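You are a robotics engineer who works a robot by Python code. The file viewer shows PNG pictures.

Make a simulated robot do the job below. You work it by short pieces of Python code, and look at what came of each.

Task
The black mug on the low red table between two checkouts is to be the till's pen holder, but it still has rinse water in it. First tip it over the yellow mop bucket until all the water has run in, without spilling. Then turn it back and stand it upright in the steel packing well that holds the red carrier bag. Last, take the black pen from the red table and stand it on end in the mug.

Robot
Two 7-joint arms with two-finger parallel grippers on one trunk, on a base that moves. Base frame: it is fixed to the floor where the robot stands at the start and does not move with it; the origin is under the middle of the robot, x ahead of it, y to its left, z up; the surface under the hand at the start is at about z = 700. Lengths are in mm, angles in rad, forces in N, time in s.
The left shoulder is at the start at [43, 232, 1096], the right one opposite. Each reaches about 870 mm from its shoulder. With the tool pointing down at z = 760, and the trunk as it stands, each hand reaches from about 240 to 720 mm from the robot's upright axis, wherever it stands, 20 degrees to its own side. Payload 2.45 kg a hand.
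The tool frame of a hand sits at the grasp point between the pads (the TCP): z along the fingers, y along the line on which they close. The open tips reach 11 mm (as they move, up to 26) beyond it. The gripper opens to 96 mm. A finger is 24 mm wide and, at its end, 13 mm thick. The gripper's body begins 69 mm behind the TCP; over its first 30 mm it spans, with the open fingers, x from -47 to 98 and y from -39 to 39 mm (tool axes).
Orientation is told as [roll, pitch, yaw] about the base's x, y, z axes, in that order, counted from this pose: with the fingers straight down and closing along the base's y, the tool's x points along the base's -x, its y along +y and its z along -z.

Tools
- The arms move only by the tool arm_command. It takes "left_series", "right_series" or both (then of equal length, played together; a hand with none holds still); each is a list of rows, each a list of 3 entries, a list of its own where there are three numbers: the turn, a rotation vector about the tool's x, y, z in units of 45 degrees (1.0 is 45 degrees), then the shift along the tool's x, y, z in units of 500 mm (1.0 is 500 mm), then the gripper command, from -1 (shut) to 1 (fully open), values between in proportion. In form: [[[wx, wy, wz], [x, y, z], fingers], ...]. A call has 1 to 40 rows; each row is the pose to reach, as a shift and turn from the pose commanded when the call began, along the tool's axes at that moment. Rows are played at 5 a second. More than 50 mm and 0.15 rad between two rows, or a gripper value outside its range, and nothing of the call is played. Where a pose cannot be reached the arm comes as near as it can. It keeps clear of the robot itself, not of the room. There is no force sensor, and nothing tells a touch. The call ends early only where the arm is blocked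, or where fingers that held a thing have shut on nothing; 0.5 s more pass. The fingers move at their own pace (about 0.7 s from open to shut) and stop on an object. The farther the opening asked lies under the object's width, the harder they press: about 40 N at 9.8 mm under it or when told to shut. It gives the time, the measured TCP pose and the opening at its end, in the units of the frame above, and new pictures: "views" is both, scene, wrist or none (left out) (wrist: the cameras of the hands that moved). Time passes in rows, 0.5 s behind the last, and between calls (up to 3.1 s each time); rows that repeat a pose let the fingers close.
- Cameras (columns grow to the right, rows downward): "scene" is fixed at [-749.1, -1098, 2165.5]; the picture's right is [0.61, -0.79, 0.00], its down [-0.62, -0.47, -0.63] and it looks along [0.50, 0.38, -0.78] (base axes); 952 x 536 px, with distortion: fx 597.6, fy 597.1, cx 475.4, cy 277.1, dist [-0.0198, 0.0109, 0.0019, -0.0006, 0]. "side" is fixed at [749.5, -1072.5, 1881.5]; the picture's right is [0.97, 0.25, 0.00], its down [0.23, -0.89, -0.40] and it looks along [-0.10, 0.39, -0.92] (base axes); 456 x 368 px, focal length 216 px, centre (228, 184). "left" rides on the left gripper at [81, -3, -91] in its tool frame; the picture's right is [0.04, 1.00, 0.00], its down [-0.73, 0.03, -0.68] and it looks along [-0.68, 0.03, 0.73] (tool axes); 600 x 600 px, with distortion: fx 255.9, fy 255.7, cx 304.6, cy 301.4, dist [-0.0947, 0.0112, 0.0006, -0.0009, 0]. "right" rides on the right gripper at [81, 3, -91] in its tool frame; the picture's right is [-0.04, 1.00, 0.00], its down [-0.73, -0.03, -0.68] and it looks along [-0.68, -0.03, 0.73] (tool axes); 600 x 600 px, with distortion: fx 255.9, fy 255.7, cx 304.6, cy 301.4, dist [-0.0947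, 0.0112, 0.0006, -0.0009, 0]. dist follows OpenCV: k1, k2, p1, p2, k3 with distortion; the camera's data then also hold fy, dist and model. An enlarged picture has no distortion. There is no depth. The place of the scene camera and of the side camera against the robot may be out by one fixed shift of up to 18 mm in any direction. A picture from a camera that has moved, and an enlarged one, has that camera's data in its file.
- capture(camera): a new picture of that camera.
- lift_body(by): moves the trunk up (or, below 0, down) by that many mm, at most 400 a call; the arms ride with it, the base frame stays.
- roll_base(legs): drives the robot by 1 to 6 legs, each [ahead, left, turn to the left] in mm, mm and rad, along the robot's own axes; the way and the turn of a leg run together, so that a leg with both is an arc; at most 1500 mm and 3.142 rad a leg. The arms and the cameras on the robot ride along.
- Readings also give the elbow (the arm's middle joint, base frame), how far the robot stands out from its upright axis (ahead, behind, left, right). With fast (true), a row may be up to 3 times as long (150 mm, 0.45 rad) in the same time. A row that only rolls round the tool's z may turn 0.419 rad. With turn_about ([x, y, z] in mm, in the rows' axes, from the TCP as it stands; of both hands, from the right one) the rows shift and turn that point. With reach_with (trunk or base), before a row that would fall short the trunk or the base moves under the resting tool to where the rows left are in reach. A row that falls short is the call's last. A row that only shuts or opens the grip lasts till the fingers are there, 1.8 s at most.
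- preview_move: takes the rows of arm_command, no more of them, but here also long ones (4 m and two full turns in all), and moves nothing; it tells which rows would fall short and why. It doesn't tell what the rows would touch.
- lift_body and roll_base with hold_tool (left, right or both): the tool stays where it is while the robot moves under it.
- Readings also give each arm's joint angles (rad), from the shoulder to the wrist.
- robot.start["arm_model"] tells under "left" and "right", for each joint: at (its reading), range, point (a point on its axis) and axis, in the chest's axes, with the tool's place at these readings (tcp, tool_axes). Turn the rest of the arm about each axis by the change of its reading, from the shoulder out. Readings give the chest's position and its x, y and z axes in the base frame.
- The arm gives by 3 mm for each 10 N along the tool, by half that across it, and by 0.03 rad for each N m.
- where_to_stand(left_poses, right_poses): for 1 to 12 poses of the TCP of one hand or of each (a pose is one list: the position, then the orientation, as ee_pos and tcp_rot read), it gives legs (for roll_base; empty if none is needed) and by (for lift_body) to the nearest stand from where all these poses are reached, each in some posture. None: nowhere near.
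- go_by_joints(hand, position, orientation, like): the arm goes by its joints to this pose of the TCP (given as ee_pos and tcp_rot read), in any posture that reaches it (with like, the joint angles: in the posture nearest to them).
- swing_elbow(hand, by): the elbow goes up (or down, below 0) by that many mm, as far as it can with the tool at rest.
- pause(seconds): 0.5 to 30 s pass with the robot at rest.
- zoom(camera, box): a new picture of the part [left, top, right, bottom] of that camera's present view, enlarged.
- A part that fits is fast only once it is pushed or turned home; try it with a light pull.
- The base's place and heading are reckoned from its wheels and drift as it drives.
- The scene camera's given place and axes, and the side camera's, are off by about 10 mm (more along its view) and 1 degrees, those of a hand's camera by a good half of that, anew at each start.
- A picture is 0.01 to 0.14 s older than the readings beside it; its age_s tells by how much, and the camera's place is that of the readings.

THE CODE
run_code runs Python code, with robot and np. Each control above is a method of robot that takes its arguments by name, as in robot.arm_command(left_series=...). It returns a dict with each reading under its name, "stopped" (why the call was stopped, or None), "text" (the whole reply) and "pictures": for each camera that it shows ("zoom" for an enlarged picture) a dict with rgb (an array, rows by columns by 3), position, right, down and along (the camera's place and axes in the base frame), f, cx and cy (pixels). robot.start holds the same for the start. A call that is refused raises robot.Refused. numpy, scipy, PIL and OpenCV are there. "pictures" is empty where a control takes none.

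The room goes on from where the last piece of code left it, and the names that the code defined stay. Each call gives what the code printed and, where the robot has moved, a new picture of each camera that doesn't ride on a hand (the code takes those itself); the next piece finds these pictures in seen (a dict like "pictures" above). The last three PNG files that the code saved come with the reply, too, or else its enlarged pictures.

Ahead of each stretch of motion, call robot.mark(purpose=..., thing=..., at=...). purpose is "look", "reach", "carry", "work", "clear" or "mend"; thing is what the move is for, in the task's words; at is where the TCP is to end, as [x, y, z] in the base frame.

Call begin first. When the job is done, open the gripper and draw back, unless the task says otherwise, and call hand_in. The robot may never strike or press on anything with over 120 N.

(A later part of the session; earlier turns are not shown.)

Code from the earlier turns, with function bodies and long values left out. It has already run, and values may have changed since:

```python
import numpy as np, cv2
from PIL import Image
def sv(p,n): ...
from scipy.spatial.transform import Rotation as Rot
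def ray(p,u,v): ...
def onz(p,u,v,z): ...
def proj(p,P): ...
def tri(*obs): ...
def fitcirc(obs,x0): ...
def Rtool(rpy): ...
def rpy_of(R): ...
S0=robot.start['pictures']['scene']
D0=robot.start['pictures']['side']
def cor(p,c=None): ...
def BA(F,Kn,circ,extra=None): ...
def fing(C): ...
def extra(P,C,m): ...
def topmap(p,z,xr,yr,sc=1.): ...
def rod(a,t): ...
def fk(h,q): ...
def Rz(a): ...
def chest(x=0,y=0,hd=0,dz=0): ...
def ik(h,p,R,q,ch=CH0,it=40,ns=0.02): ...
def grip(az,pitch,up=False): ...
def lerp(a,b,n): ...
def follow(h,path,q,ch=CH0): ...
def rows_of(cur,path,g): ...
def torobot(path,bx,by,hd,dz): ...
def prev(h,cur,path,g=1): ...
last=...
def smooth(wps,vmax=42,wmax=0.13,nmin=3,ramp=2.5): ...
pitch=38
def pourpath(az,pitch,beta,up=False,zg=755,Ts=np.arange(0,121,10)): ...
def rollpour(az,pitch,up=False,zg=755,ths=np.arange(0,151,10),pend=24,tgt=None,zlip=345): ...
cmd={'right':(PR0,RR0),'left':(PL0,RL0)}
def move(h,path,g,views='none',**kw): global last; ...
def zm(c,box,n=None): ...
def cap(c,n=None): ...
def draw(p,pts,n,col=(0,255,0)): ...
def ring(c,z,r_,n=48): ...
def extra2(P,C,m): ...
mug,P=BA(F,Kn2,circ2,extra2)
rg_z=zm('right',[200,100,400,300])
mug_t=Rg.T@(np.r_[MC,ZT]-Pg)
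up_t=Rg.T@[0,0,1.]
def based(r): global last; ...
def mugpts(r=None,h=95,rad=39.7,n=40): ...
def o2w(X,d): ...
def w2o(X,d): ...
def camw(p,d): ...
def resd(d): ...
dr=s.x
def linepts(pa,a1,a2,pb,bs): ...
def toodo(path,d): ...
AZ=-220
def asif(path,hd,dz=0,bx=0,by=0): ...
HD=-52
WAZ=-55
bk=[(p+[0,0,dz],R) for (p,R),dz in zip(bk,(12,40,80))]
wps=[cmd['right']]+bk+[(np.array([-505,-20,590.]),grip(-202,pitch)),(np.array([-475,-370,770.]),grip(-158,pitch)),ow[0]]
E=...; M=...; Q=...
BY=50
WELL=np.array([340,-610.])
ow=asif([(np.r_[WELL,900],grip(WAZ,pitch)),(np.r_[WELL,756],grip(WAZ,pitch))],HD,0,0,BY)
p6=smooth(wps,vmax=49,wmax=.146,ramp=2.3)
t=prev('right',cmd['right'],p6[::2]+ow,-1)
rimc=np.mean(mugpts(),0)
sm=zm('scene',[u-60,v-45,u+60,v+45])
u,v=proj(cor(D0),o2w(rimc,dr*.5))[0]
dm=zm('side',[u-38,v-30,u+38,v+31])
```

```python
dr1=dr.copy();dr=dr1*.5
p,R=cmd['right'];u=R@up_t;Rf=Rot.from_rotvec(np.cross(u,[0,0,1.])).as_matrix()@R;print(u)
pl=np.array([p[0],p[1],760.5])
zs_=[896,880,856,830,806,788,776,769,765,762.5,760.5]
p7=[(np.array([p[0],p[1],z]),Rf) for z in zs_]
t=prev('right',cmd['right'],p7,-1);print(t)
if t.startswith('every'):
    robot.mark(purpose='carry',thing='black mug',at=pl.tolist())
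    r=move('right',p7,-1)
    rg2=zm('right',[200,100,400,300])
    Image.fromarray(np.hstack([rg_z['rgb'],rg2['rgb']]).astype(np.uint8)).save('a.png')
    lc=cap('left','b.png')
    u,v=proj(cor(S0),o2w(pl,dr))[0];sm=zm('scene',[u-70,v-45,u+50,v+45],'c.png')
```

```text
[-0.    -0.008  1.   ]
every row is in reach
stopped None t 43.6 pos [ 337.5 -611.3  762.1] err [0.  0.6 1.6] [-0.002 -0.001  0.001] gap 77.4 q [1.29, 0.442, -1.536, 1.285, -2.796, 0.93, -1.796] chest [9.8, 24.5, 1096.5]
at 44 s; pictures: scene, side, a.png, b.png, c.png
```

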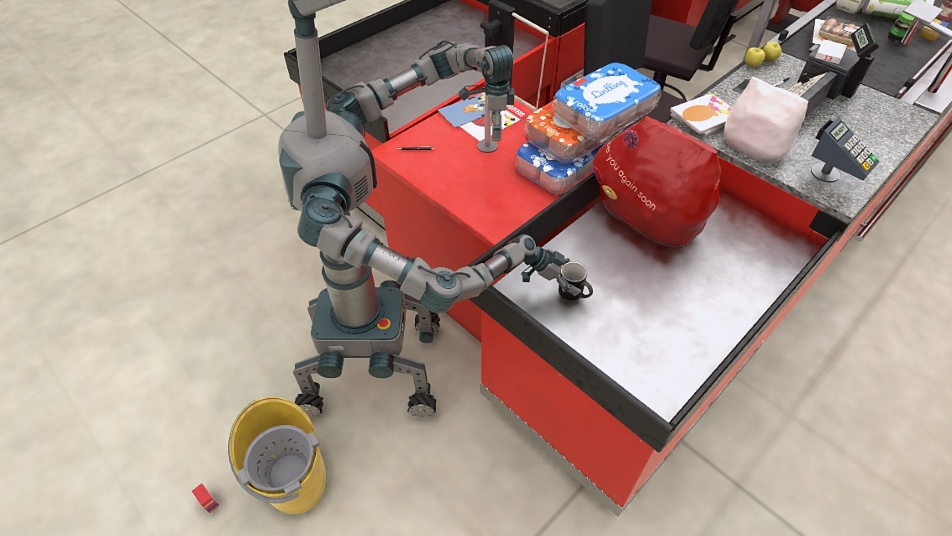

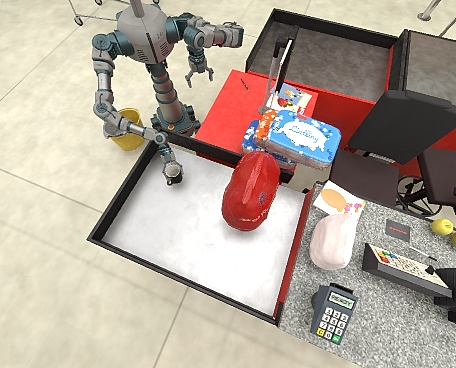

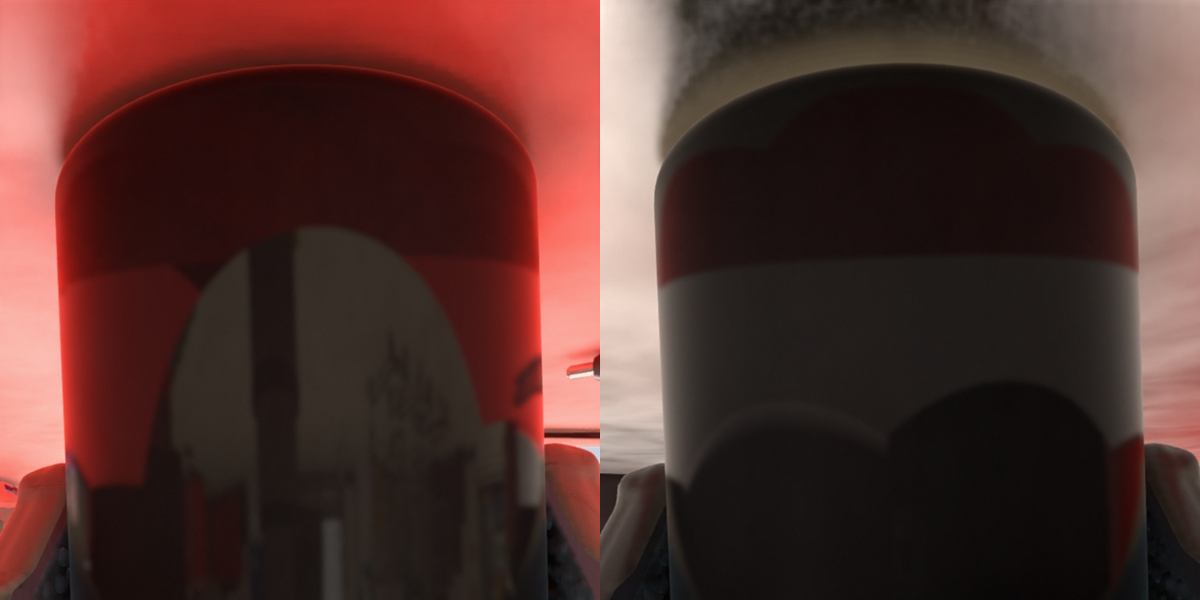

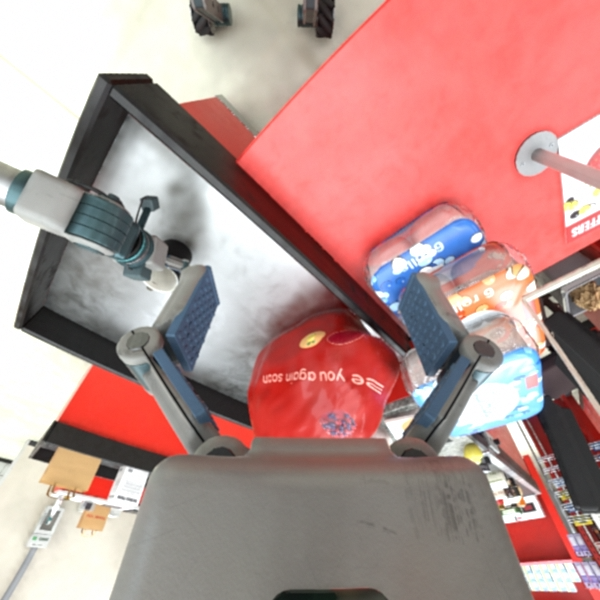

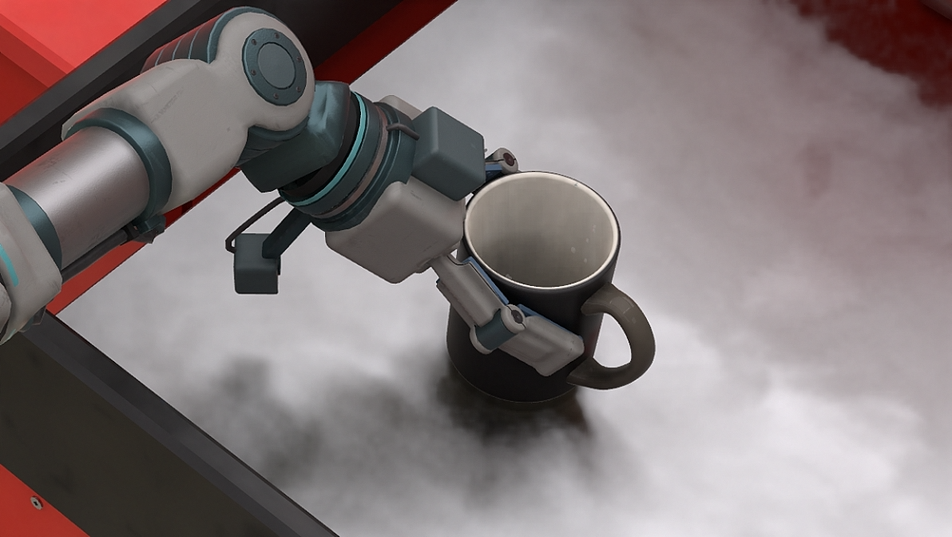

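```python
MUG=np.array(last['right_ee_pos'])+Rtool(last['right_tcp_rot'])@mug_t;print('mug (odom)',MUG)
p,R=cmd['right'];f=R[:,2].copy();f[2]=0;f/=np.linalg.norm(f)
park=(np.array([-10,-560,925.]),grip(-82,52))
p8=[(p,R)]+smooth([(p,R),(p-24*f+[0,0,36],R),(p-58*f+[0,0,95],R),(np.array([190,-550,912.]),grip(-65,45)),park],vmax=42,ramp=3)
t=prev('right',cmd['right'],p8,1);print(len(p8),t)
for a,b in p8: print(a.round(),o2w(a+b@[100,0,-95],dr).round())
if t.startswith('every'):
    robot.mark(purpose='clear',thing='black mug',at=park[0].tolist())
    r=move('right',p8,1)
    la=zm('left',[60,50,300,310]);draw(la,ring(MUG,795,39.7)+[w2o(P['wc1'],dr)],'a.png')
    lb=zm('left',[480,90,600,210]);draw(lb,[w2o(P[k],dr) for k in('scr1','scr2')],'b.png',(0,0,255))
    u,v=proj(cor(S0),o2w(pl,dr))[0];sm=zm('scene',[u-70,v-45,u+50,v+45],'c.png')
```

```text
mug (odom) [ 335.918 -610.906  700.197]
15 every row is in reach
[ 338. -612.  760.] [ 247. -506.  740.]
[ 335. -609.  766.] [ 245. -503.  745.]
[ 328. -600.  783.] [ 238. -493.  762.]
[ 319. -585.  812.] [ 230. -479.  790.]
[ 309. -568.  847.] [ 219. -462.  825.]
[ 284. -557.  876.] [ 198. -447.  858.]
[ 249. -552.  895.] [ 170. -437.  883.]
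[ 211. -550.  907.] [ 139. -429.  901.]
[ 171. -550.  915.] [ 108. -425.  914.]
[ 131. -551.  921.] [  76. -422.  924.]
[  91. -553.  924.] [  43. -421.  930.]
[  50. -556.  925.] [  10. -421.  934.]
[  17. -558.  925.] [ -17. -421.  936.]
[  -3. -559.  925.] [ -33. -422.  938.]
[ -10. -560.  925.] [ -38. -422.  938.]
stopped None t 47.9 pos [  -8.4 -560.   923.4] err [ 1.6  0.  -1.6] [-0.    -0.003  0.001] gap 96.1 q [1.44, 1.326, -1.319, 2.299, -2.267, 1.567, -1.653] chest [7.4, 23.2, 1094.9]
at 48 s; pictures: scene, side, a.png, b.png, c.png
```

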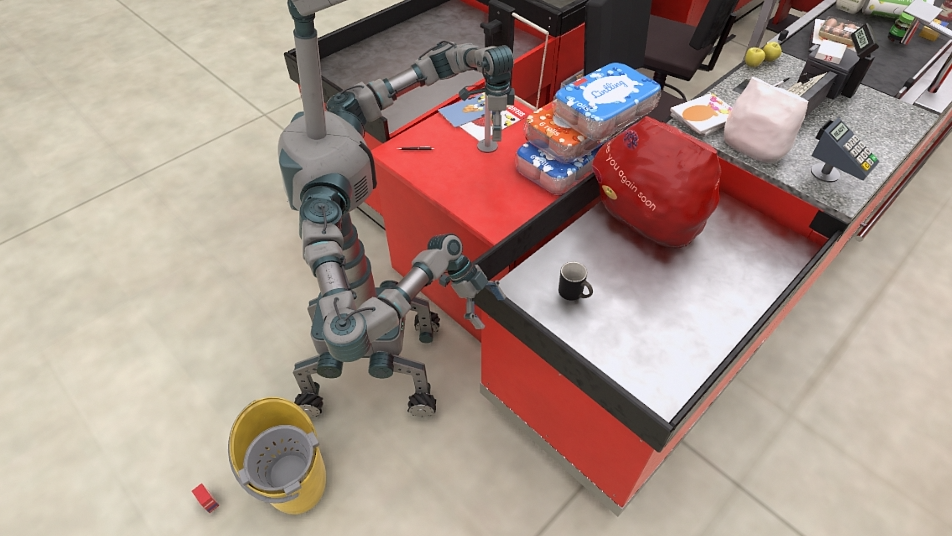

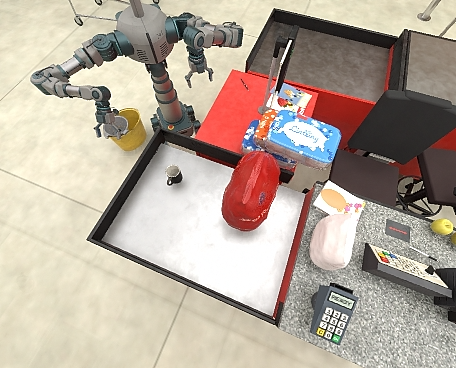

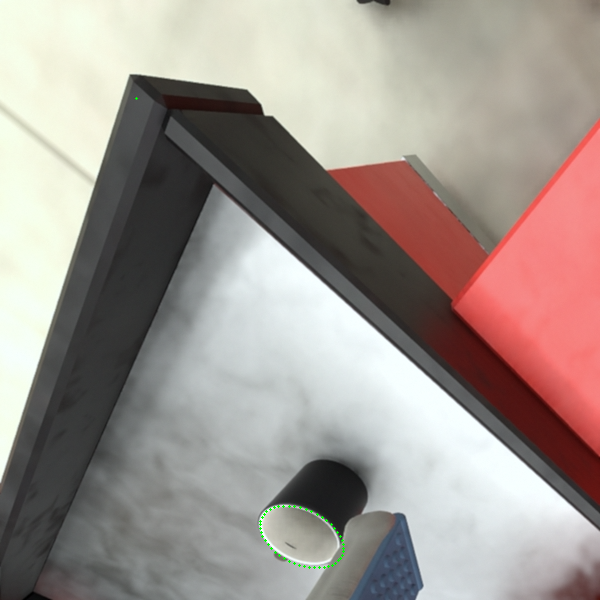

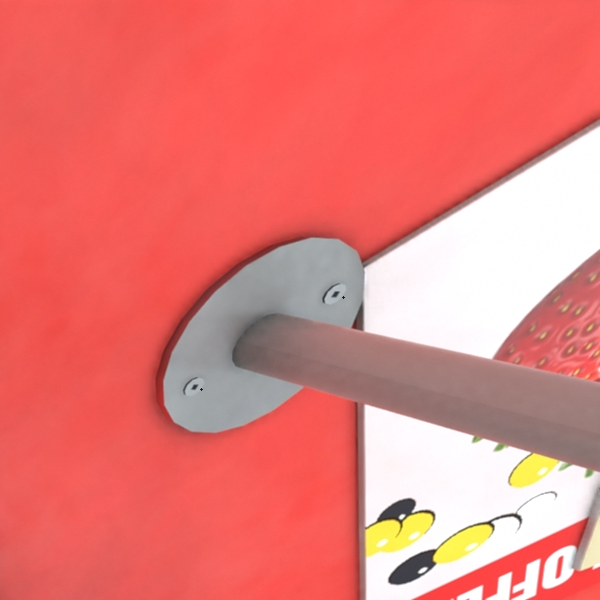

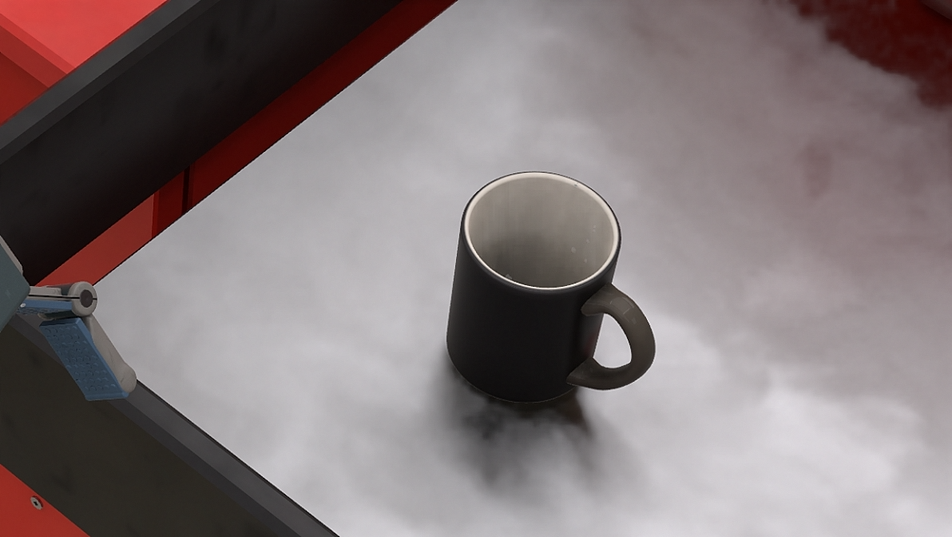

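```python
sc=np.mean([onz(cor(lb),194,387,704.5)-w2o(P['scr1'],dr),onz(cor(lb),335,294,705)-w2o(P['scr2'],dr)],0);print(sc)
tip=w2o(P['tip'],dr)+sc*.5;butt=w2o(P['butt'],dr)+sc*.5
a=(tip-butt);a[2]=0;a/=np.linalg.norm(a);paz=np.degrees(np.arctan2(-a[1],-a[0]));print(tip,butt,paz)
TILT=110
def penpose(butt,a,off=0,zt=26,clear=1.2):
    R=grip(np.degrees(np.arctan2(-a[1],-a[0]))+off,TILT);c=butt+33*a;p=c-R@[-6,0,zt-2];p[2]=700+clear-(R@[-12,0,zt])[2];return p,R
GP=penpose(butt,a,1.5)
pre=(GP[0]+[-4,0,55],GP[1])
p9=smooth([cmd['left'],(np.array([525,-20,985.]),grip(-47,100)),(np.array([570,170,855.]),grip(-47,108)),pre],vmax=46,ramp=3)
rest=[GP,(np.array([560,150,860.]),grip(-42,105)),(np.array([510,-200,935.]),grip(-50,65)),(np.r_[MUG[:2],945],grip(-62,TILT-90)),(np.r_[MUG[:2],820],grip(-62,TILT-90))]
print(len(p9),GP[0],prev('left',cmd['left'],p9+rest))
Q,E,M,PT=follow('left',p9+[GP],np.array(last['left_joint angles']),(np.array(last['chest position']),np.array(last['chest axes']).T));print(E,Q[-1].round(2));print(PT[::2,[3,5]].round().reshape(-1,6))
```

```text
[-3.606 -2.035 -0.014]
[499.709 290.926 704.867] [589.124 181.015 704.653] -50.87097791142153
16 [569.973 204.663 729.736] every row is in reach
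0.0008920490404875994 [ 1.54  1.66 -1.96  1.83 -1.63  1.4  -2.94]
[[ 507.   39. 1190.  419. -243. 1308.]
 [ 522.   98. 1195.  450. -200. 1281.]
 [ 532.  174. 1177.  496. -135. 1241.]
 [ 526.  247. 1150.  538.  -67. 1200.]
 [ 506.  312. 1119.  574.    4. 1160.]
 [ 474.  364. 1091.  601.   73. 1112.]
 [ 447.  396. 1081.  614.  128. 1043.]
 [ 444.  400. 1084.  612.  149.  986.]
 [ 462.  380. 1083.  616.  151.  924.]]
at 48 s; pictures: scene, side
```

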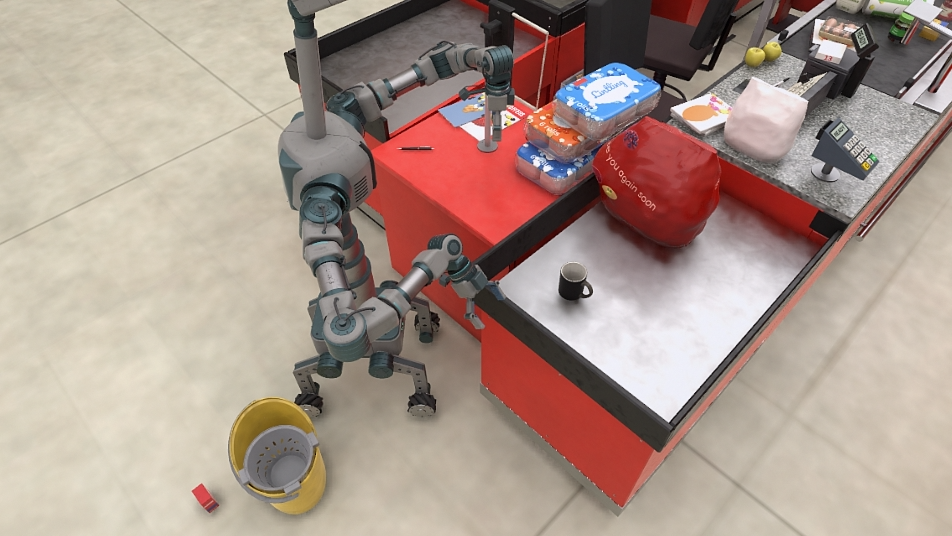

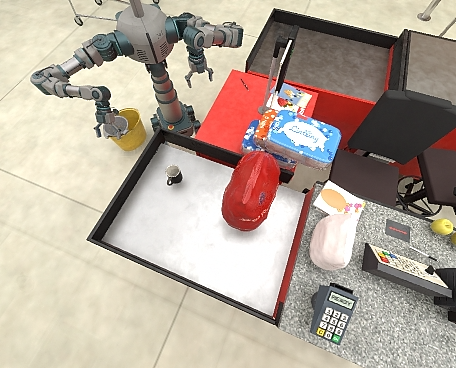

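```python
p9=smooth([cmd['left'],(np.array([495,-10,975.]),grip(-47,97)),(np.array([550,175,850.]),grip(-47,107)),pre],vmax=46,ramp=3)
t=prev('left',cmd['left'],p9+rest);print(t)
GO=30/48-1
if t.startswith('every'):
    robot.mark(purpose='reach',thing='black pen',at=GP[0].tolist())
    r=move('left',p9,list(np.interp(np.arange(len(p9)),[0,len(p9)-5],[1,GO])))
    lc=cap('left','a.png');lp=zm('left',[200,130,410,340],'b.png');ds=zm('side',[210,40,290,110],'c.png')
```

```text
every row is in reach
stopped None t 52.3 pos [569.2 203.8 788.9] err [ 3.2 -0.9  4.2] [-0.002  0.001 -0.001] gap 30.0 q [1.669, 1.754, -1.888, 1.922, -1.613, 1.597, -2.941] chest [8.1, 26.8, 1093.9]
at 52 s; pictures: scene, side, a.png, b.png, c.png
```

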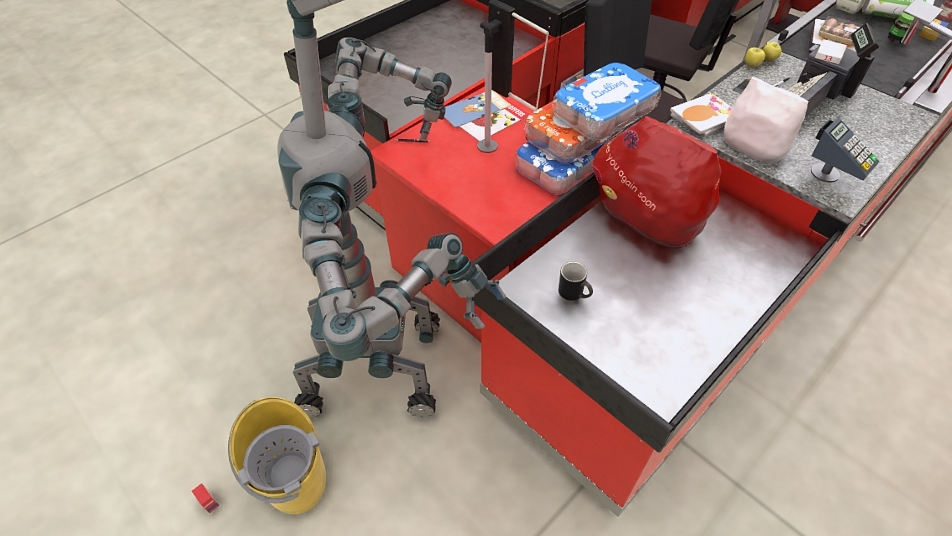

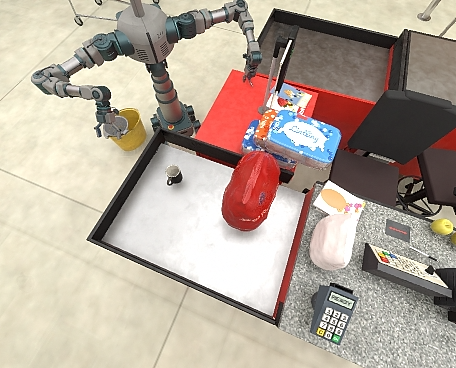

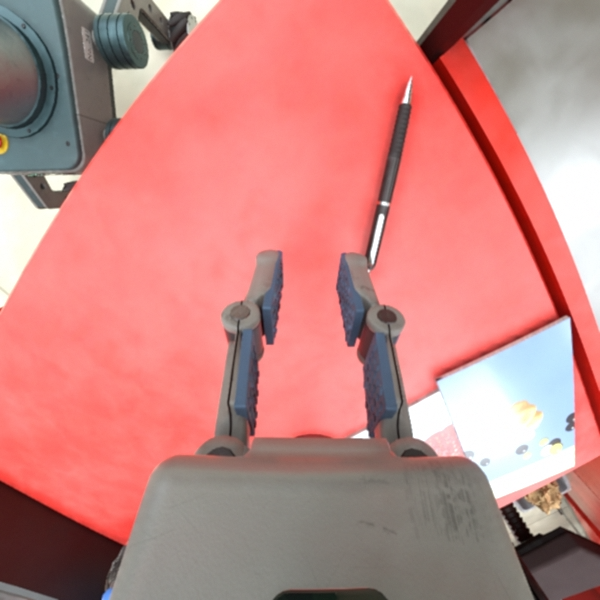

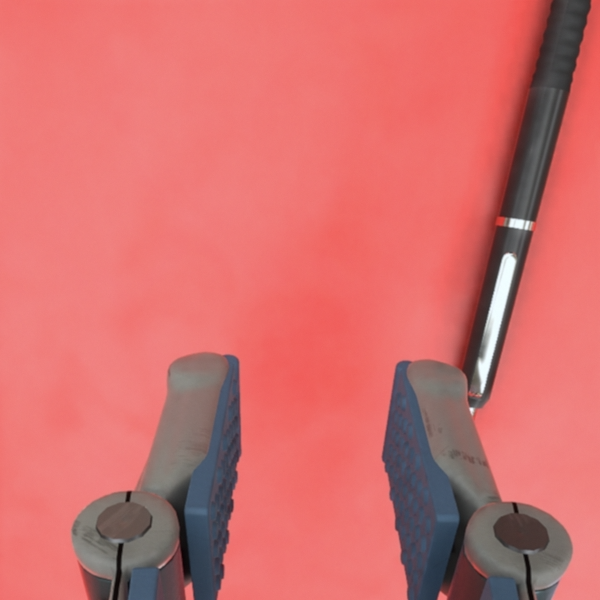

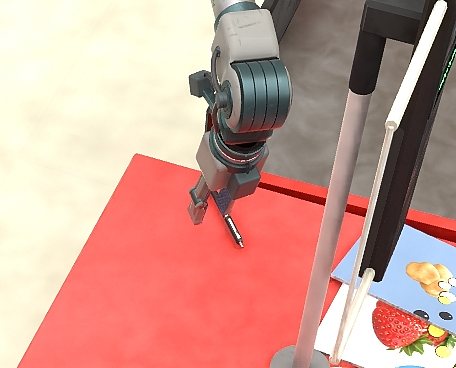

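```python
lp2=zm('left',[270,60,490,280],'a.png');sp=zm('scene',[370,85,480,165],'b.png');lc2=cap('left')
lf2=zm('left',[255,240,375,360],'c.png')
print(np.abs(lc2['rgb'].astype(float)-lc['rgb'])[60:280,350:430].mean(),np.abs(lc2['rgb'].astype(float)-lc['rgb'])[60:280,350:430].max())
print(onz(cor(lc),411,76,705),onz(cor(lp),515,223,707),onz(cor(lp),472,412,705))
print('mag',onz(cor(lc),438,380,708),w2o(P['mag1'],dr),onz(cor(lc),570,317,708),w2o(P['mag2'],dr))
```

```text
16.783200757575756 43.0
[532.804 337.638 705.   ] [578.278 269.888 707.   ] [608.702 228.41  705.   ]
mag [738.417 202.903 708.   ] [742.337 201.835 708.376] [781.921 332.864 708.   ] [785.285 335.066 708.103]
at 52 s; pictures: a.png, b.png, c.png
```

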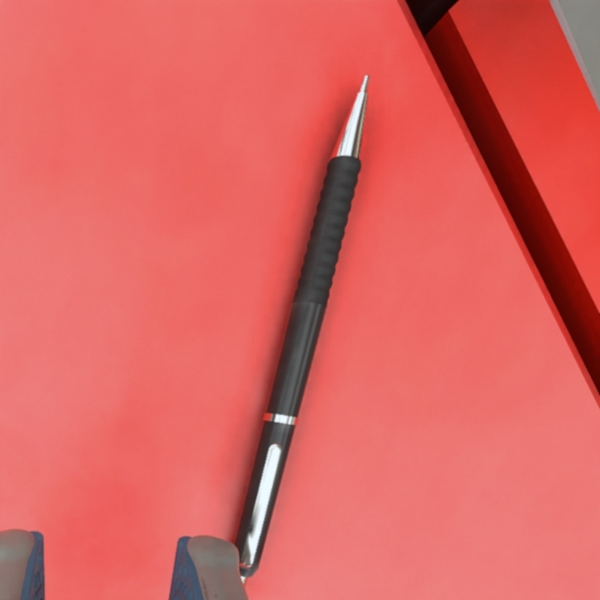

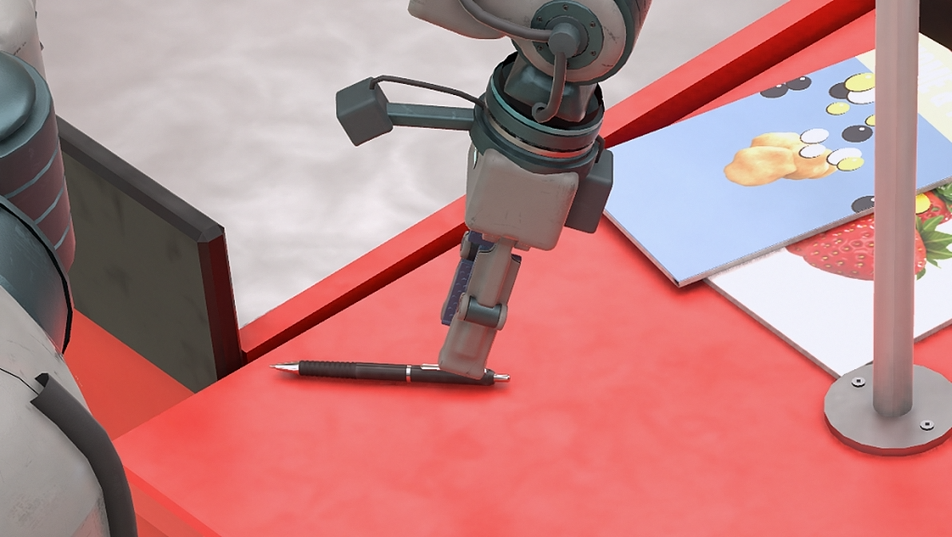

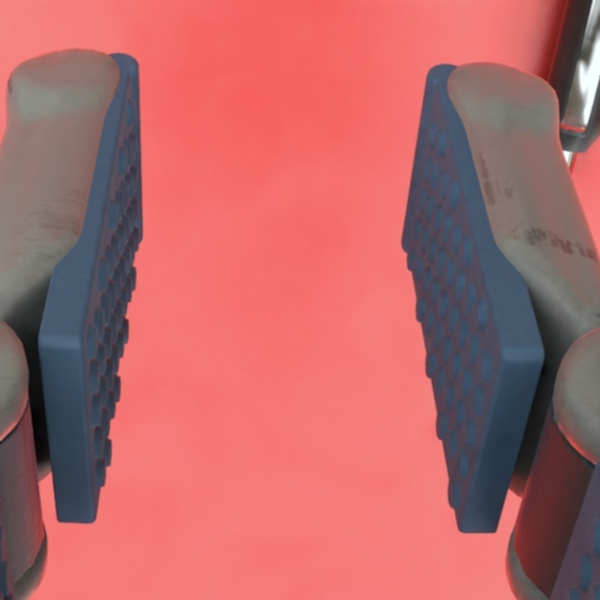

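```python
Pl=np.array(last['left_ee_pos']);Rl=Rtool(last['left_tcp_rot']);cmd['left']=(Pl,Rl)
def intool(p,u,v,axis,val):
    o,d=ray(cor(p),u,v);o=Rl.T@(o-Pl);d=Rl.T@d;return o+d*(val-o[axis])/d[axis]
for (u,v),x in (((137,58),12),((142,238),-12),((428,68),12),((402,247),-12)): print(intool(lf2,u,v,0,x))
print('open ref',fing(cor))
dr2=dr+[3.3,1,0]
print('tip',tri((camw(lp2,dr2),367,74),(cor(sp),269,367)),'ring',tri((camw(lp2,dr2),280,419),(cor(sp),408,373),(cor(ds),227,217)))
tip=onz(cor(lp2),367,74,705);rng=(onz(cor(lp2),263,416,705)+onz(cor(lp2),296,421,705))/2
print('dia',np.linalg.norm(onz(cor(lp2),263,416,705)-onz(cor(lp2),296,421,705)))
a=tip-rng;a/=np.linalg.norm(a);butt=tip-141.8*a;print(tip,rng,butt,np.linalg.norm(tip-rng),np.degrees(np.arctan2(-a[1],-a[0])))
for off in (0,2,4,6):
    GP=penpose(butt,a,off);print(off,GP[0],prev('left',cmd['left'],[(GP[0]+[-3,-4,25],GP[1]),GP]+rest[1:]))
```

```text
[ 12.    -17.052  25.397]
[-12.    -17.075  25.744]
[12.    12.649 25.31 ]
[-12.     12.852  25.52 ]
open ref {'fa1': array([ 11.995, -48.   ,  10.48 ]), 'fa2': array([12.105, 48.   , 10.666]), 'fb1': array([-11.81 , -48.   ,  10.043]), 'fb2': array([-11.699,  48.   ,  10.072])}
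tip (array([544.729, 329.576, 703.277]), [0.9, 0.9]) ring (array([588.315, 259.151, 706.079]), [1.0, 0.9, 0.3])
dia 10.371192752385431
[532.972 338.056 705.   ] [578.726 270.176 705.   ] [612.228 220.474 705.   ] 81.86095507049829 -56.01815667522265
0 [595.22  245.706 729.736] left hand would fall short: row 1, 2, 3 (row 1: joint 7 at its end (1 is at the shoulder); short by 36.0 mm and 0.07 rad; another posture of the arm reaches the last pose; with reach_with the robot looks for a place from which the rows are in reach)
2 [595.293 245.758 729.736] left hand would fall short: row 1, 2 (row 1: joint 7 at its end (1 is at the shoulder); short by 34.0 mm and 0.035 rad; another posture of the arm reaches the last pose; with reach_with the robot looks for a place from which the rows are in reach)
4 [595.365 245.812 729.736] left hand would fall short: row 1, 2 (row 1: joint 7 at its end (1 is at the shoulder); short by 29.0 mm and 0.017 rad; another posture of the arm reaches the last pose; with reach_with the robot looks for a place from which the rows are in reach)
6 [595.435 245.868 729.736] left hand would fall short: row 1, 2 (row 1: joint 7 at its end (1 is at the shoulder); short by 26.0 mm and 0.0 rad; another posture of the arm reaches the last pose; with reach_with the robot looks for a place from which the rows are in reach)
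at 52 s; pictures: scene, side
```

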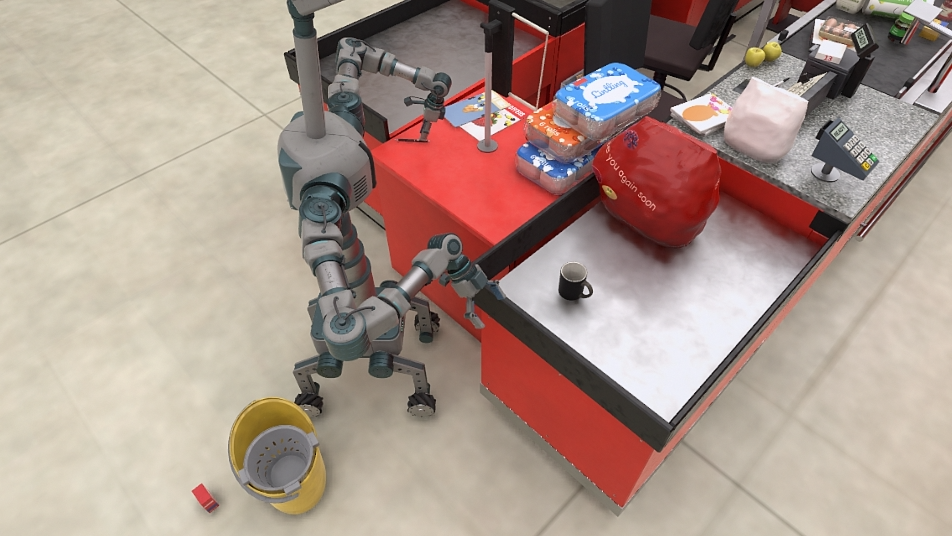

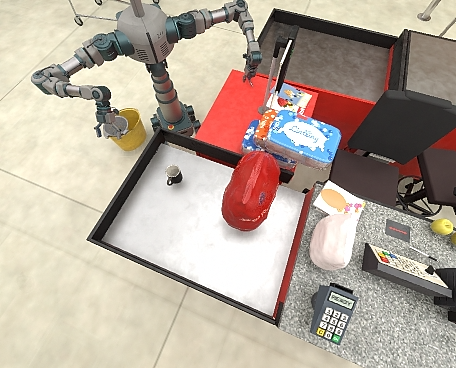

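```python
chn=(np.array(last['chest position']),np.array(last['chest axes']).T);ql=np.array(last['left_joint angles'])
for TILT in (110,116):
  for off in (7,8,9,11):
    GP=penpose(butt,a,off);GP=(GP[0]+1.5*GP[1][:,1],GP[1])
    path=smooth([cmd['left'],(GP[0]+[-3,-4,24],GP[1]),GP],vmax=20,ramp=2)
    Q,E,M,PT=follow('left',path,ql,chn)
    print(TILT,off,Q[:,6].min().round(3),prev('left',cmd['left'],path+rest[1:])[:120])
```

```text
110 7 -3.002 left hand would fall short: row 4, 5, 6, 7 (row 4: joint 7 at its end (1 is at the shoulder); short by 16.0 mm and 0.0 r
110 8 -3.002 left hand would fall short: row 4, 5, 6, 7 (row 4: joint 7 at its end (1 is at the shoulder); short by 10.0 mm and 0.0 r
110 9 -3.002 left hand would fall short: row 4, 5, 6, 7 (row 4: joint 7 at its end (1 is at the shoulder); short by 7.0 mm and 0.0 ra
110 11 -3.002 left hand would fall short: row 6, 7 (row 6: joint 7 at its end (1 is at the shoulder); short by 13.0 mm and 0.017 rad; 
116 7 -3.002 left hand would fall short: row 4, 5, 6, 7 (row 4: joint 7 at its end (1 is at the shoulder); short by 16.0 mm and 0.035
116 8 -3.002 left hand would fall short: row 4, 5, 6, 7 (row 4: joint 7 at its end (1 is at the shoulder); short by 10.0 mm and 0.017
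116 9 -3.002 left hand would fall short: row 4, 5, 6, 7 (row 4: joint 7 at its end (1 is at the shoulder); short by 8.0 mm and 0.017 
116 11 -3.002 left hand would fall short: row 5, 6, 7 (row 5: joint 7 at its end (1 is at the shoulder); short by 10.0 mm and 0.0 rad;
at 52 s; pictures: scene, side
```

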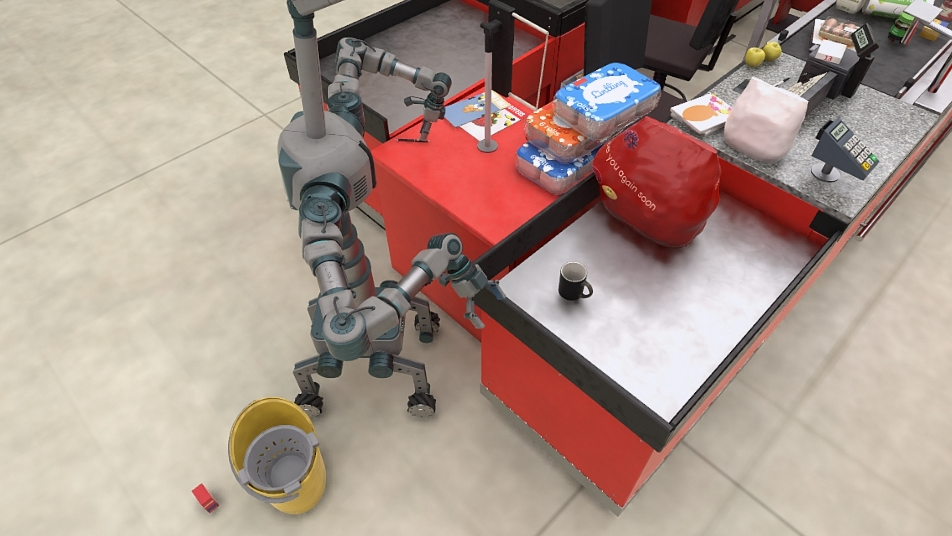

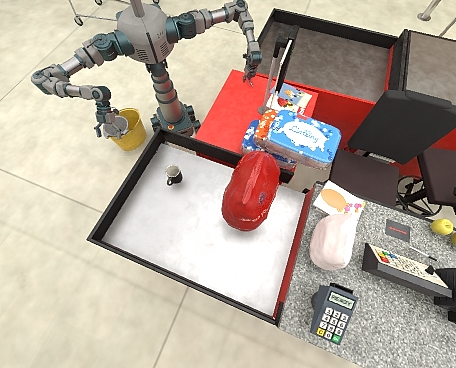

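```python
TILT=110
def penpose(butt,a,off=0,zt=26,clear=1.0,s=27):
    R=grip(np.degrees(np.arctan2(-a[1],-a[0]))+off,TILT);c=butt+s*a;p=c-R@[-7,-1.5,zt-2];p[2]=700+clear-(R@[-12,0,zt])[2];return p,R
for off in (11,12,13,14,16):
    GP=penpose(butt,a,off)
    path=smooth([cmd['left'],(GP[0]+[-3,-4,24],GP[1]),GP],vmax=20,ramp=2)
    Q,E,M,PT=follow('left',path,ql,chn)
    print(TILT,off,GP[0],Q[:,6].min().round(3),prev('left',cmd['left'],path+rest[1:])[:120])
```

```text
110 11 [599.35  242.769 729.536] -3.002 left hand would fall short: row 6, 7 (row 6: joint 7 at its end (1 is at the shoulder); short by 13.0 mm and 0.017 rad; 
110 12 [599.352 242.808 729.536] -3.002 every row is in reach
110 13 [599.352 242.847 729.536] -3.002 every row is in reach
110 14 [599.352 242.885 729.536] -2.999 every row is in reach
110 16 [599.35  242.963 729.536] -2.976 every row is in reach
at 52 s; pictures: scene, side
```

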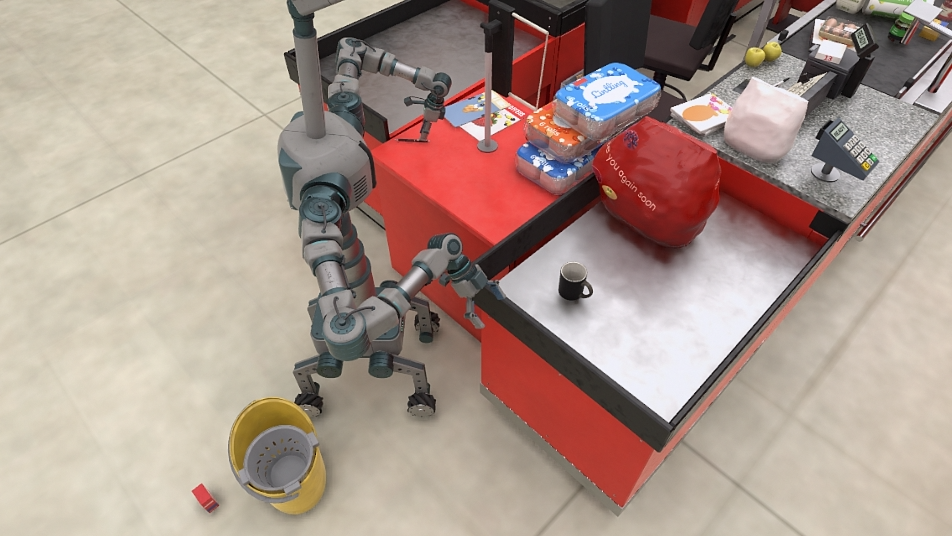

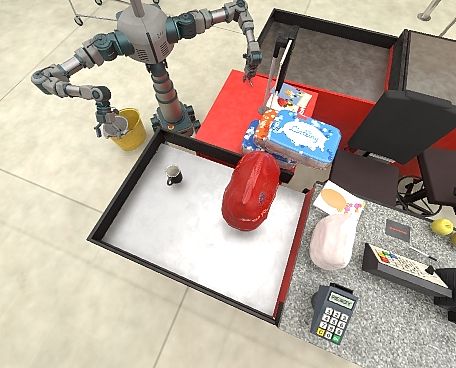

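```python
GP=penpose(butt,a,15,s=29)
p10=smooth([cmd['left'],(GP[0]+[-3,-4,28],GP[1]),(GP[0]+[0,0,13],GP[1]),GP],vmax=20,ramp=2.5)
t=prev('left',cmd['left'],p10,GO);print(t,[q[0].round() for q in p10])
if t.startswith('every'):
    robot.mark(purpose='reach',thing='black pen',at=GP[0].tolist())
    r=move('left',p10,GO)
    lc=cap('left','a.png');lp=zm('left',[230,170,400,340],'b.png');sp=zm('scene',[370,90,480,160],'c.png')
```

```text
every row is in reach [array([571., 207., 787.]), array([577., 215., 783.]), array([586., 228., 774.]), array([594., 239., 761.]), array([598., 244., 744.]), array([598., 245., 733.]), array([598., 245., 730.])]
stopped None t 54.1 pos [597.5 248.4 728.2] err [-0.7  3.8 -1.3] [ 0.002 -0.002 -0.003] gap 30.0 q [1.656, 1.723, -2.056, 1.698, -1.585, 1.408, -2.995] chest [7.6, 27.0, 1094.1]
at 54 s; pictures: scene, side, a.png, b.png, c.png
```

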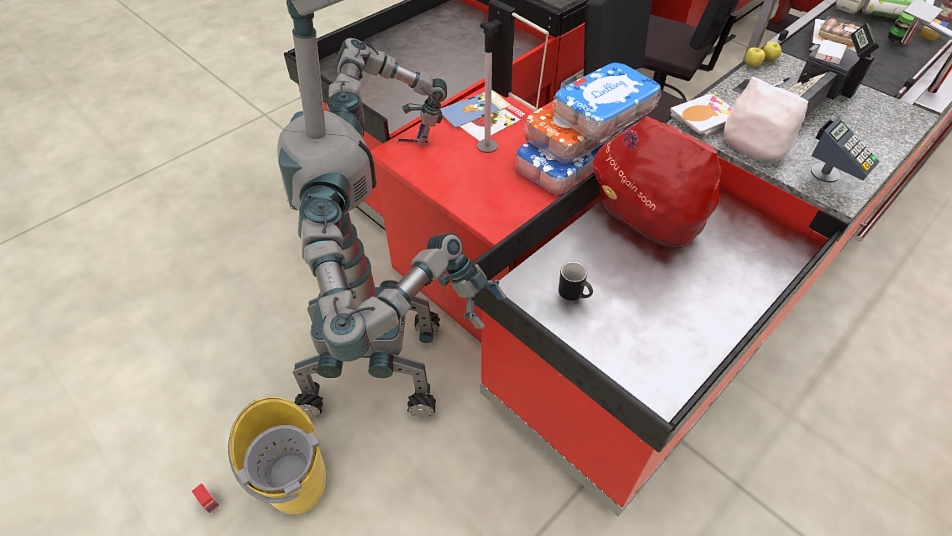

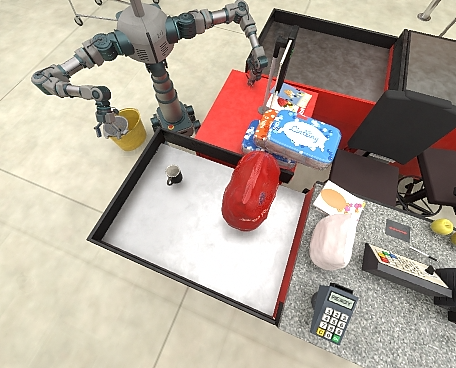

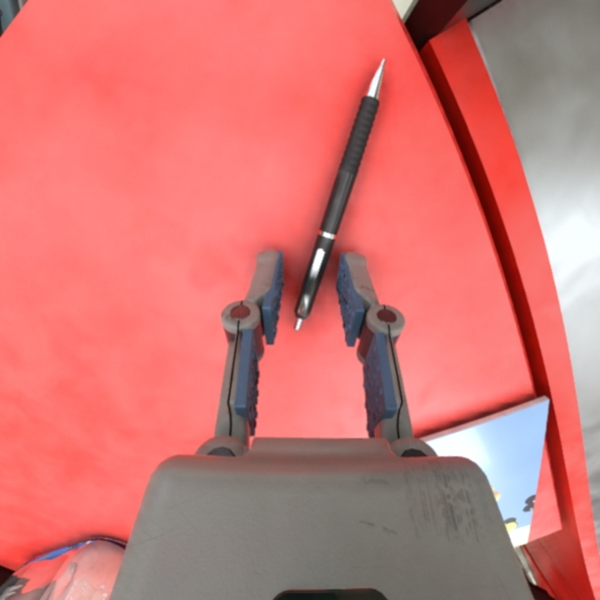

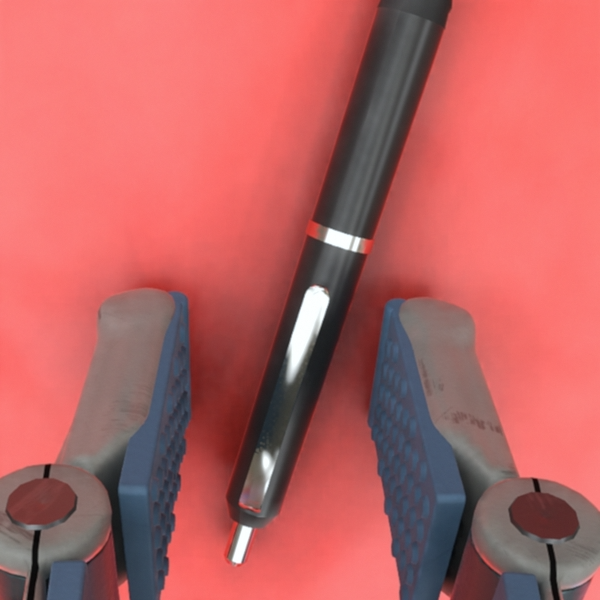

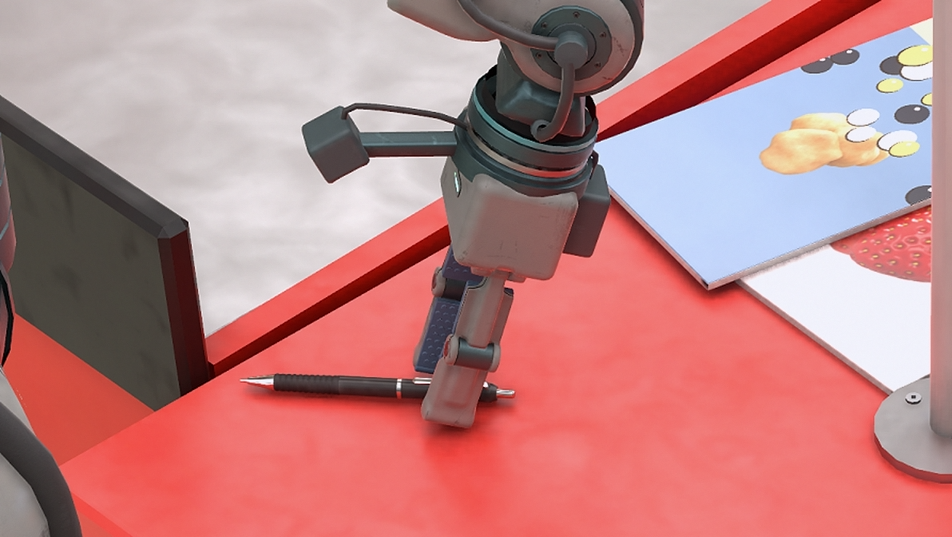

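```python
r=move('left',[cmd['left']],-1)
lc=cap('left','a.png');lpg=zm('left',[170,40,470,340],'b.png');sp=zm('scene',[370,90,480,160],'c.png')
```

```text
stopped None t 54.8 pos [596.8 246.4 728.1] err [-1.4  1.8 -1.4] [ 0.001 -0.001 -0.003] gap 10.0 q [1.656, 1.721, -2.056, 1.696, -1.581, 1.408, -2.995] chest [7.8, 26.8, 1094.1]
at 55 s; pictures: scene, side, a.png, b.png, c.png
```

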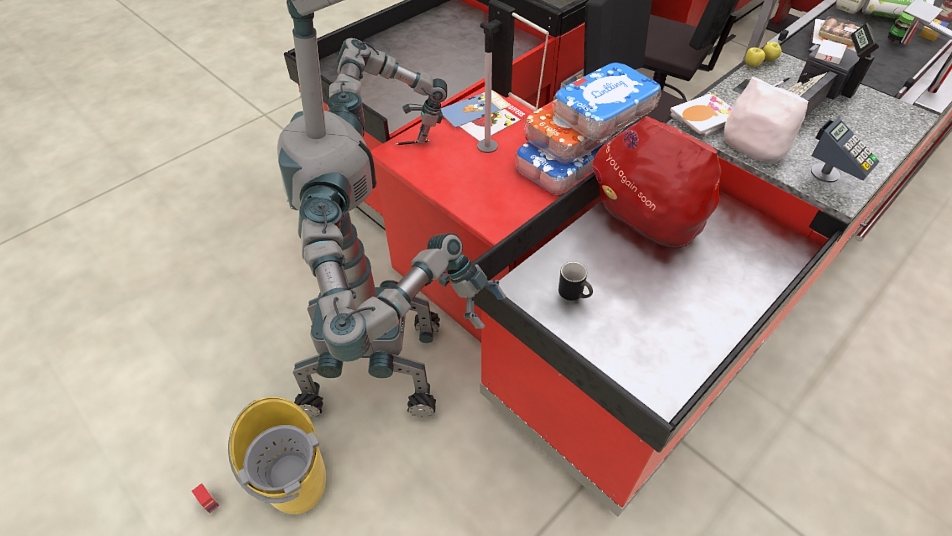

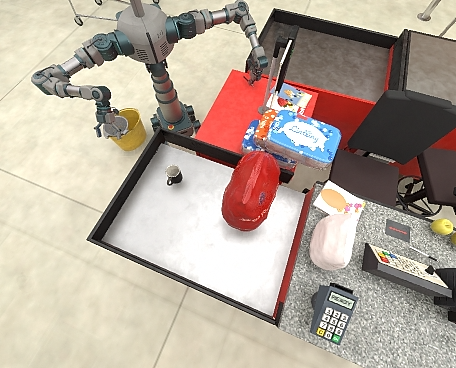

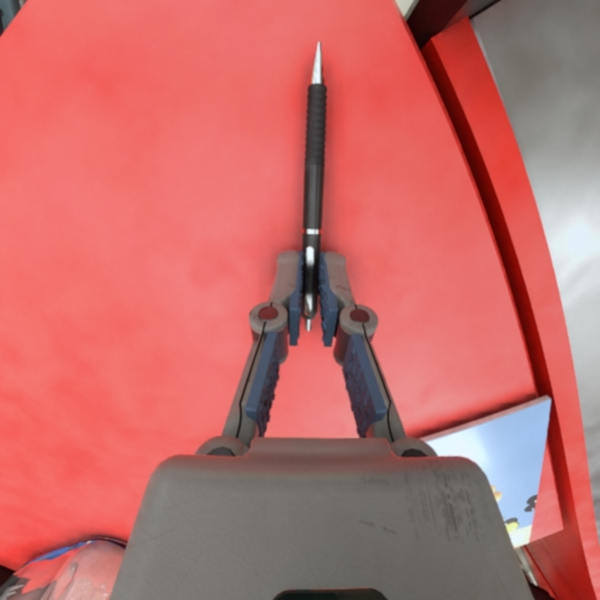

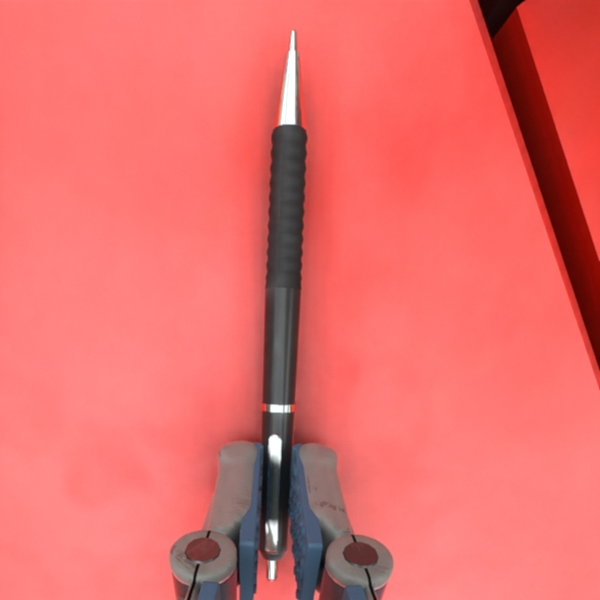

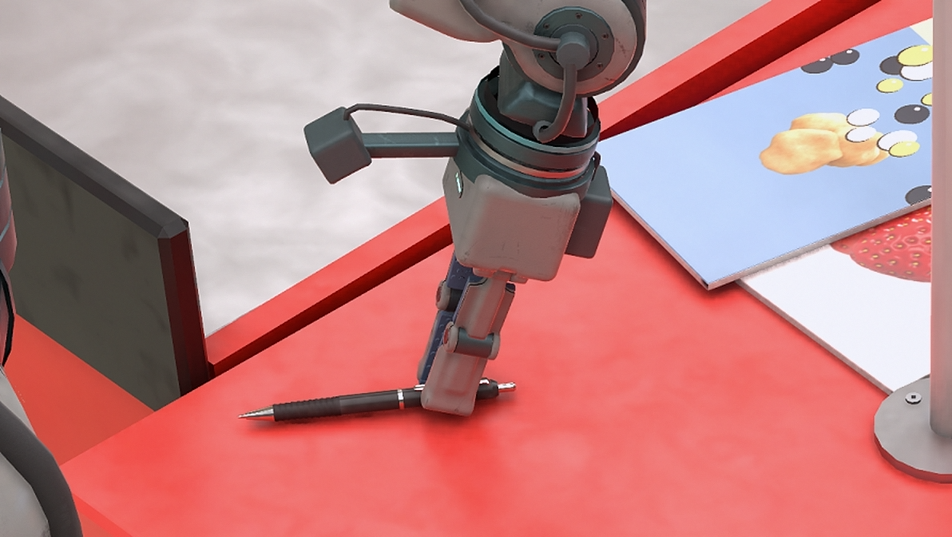

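```python
Pl=np.array(last['left_ee_pos']);Rl=Rtool(last['left_tcp_rot']);cmd['left']=(Pl,cmd['left'][1])
tip_t=Rl.T@(onz(cor(lpg),294,29,705)-Pl);butt_t=Rl.T@(onz(cor(lpg),271,580,705)-Pl);print(tip_t,butt_t,np.linalg.norm(tip_t-butt_t))
RM=grip(-62,20);ov=(np.r_[MUG[:2],825]-RM@tip_t,RM);inn=(np.r_[MUG[:2],710]-RM@tip_t,RM)
wps=[cmd['left'],(Pl+[-6,-10,45],grip(-40,110)),(np.array([535,120,865.]),grip(-40,102)),(np.array([470,-200,950.]),grip(-48,62)),(np.array([390,-440,968.]),grip(-57,33)),ov]
p11=smooth(wps,vmax=45,wmax=.12,ramp=3.5)
t=prev('left',cmd['left'],p11+[inn],-1);print(len(p11),t)
Q,E,M,PT=follow('left',p11+[inn],np.array(last['left_joint angles']),chn)
for (p,R),pt in list(zip(p11+[inn],PT))[::2]: print(p.round(),(p+R@tip_t).round(),pt[3].round(),pt[5].round())
pole=w2o([738,17,0],dr)[:2];dmin=np.linalg.norm(PT[:,3:6,:2]-pole,axis=2).min();print('pole',dmin,E,M.min(0))
if t.startswith('every') and dmin>130:
    robot.mark(purpose='carry',thing='black pen',at=inn[0].tolist())
    r=move('left',p11,-1)
    lc=cap('left','a.png')
    u,v=proj(cor(S0),o2w(np.r_[MUG[:2],850],dr))[0];sm=zm('scene',[u-80,v-55,u+60,v+50],'b.png')
    u,v=proj(cor(D0),o2w(np.r_[MUG[:2],850],dr))[0];dm=zm('side',[u-38,v-33,u+38,v+28],'c.png')
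```

```text
[97.941 -1.061 60.22 ] [-33.608  -0.828  12.35 ] 139.9880122854565
25 every row is in reach
[596. 245. 734.] [510. 318. 711.] [ 451.  396. 1080.] [650. 199. 929.]
[588. 232. 783.] [501. 303. 760.] [ 440.  408. 1085.] [642. 187. 977.]
[557. 172. 840.] [471. 242. 810.] [ 442.  406. 1089.] [ 602.  135. 1039.]
[526.  95. 875.] [444. 163. 832.] [ 467.  379. 1091.] [ 553.   73. 1078.]
[505.  13. 903.] [432.  77. 843.] [ 500.  329. 1094.] [ 507.   11. 1109.]
[491. -73. 925.] [429. -15. 848.] [ 528.  264. 1101.] [ 464.  -47. 1128.]
[ 478. -160.  943.] [ 431. -112.  850.] [ 542.  192. 1108.] [ 424. -103. 1134.]
[ 458. -247.  958.] [ 427. -211.  853.] [ 540.  119. 1114.] [ 383. -158. 1128.]
[ 432. -332.  968.] [ 415. -311.  856.] [ 523.   48. 1118.] [ 343. -215. 1114.]
[ 400. -416.  970.] [ 395. -410.  855.] [ 491.  -19. 1120.] [ 306. -276. 1090.]
[ 366. -498.  959.] [ 369. -505.  845.] [ 442.  -80. 1121.] [ 272. -341. 1056.]
[ 336. -567.  944.] [ 344. -585.  830.] [ 382. -129. 1116.] [ 244. -399. 1021.]
[ 326. -590.  938.] [ 336. -611.  825.] [ 354. -144. 1117.] [ 235. -419. 1008.]
pole 168.90777556587457 0.000448973704604626 [1.173 0.17  0.352 0.26  0.049 0.332 0.019]
stopped None t 61.0 pos [ 324.3 -590.3  936.1] err [-1.7 -0.3 -1.5] [ 0.005 -0.001 -0.   ] gap 10.0 q [1.719, -0.077, -1.89, 1.196, -2.752, 0.995, -1.45] chest [4.5, 22.7, 1093.9]
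at 61 s; pictures: scene, side, a.png, b.png, c.png
```

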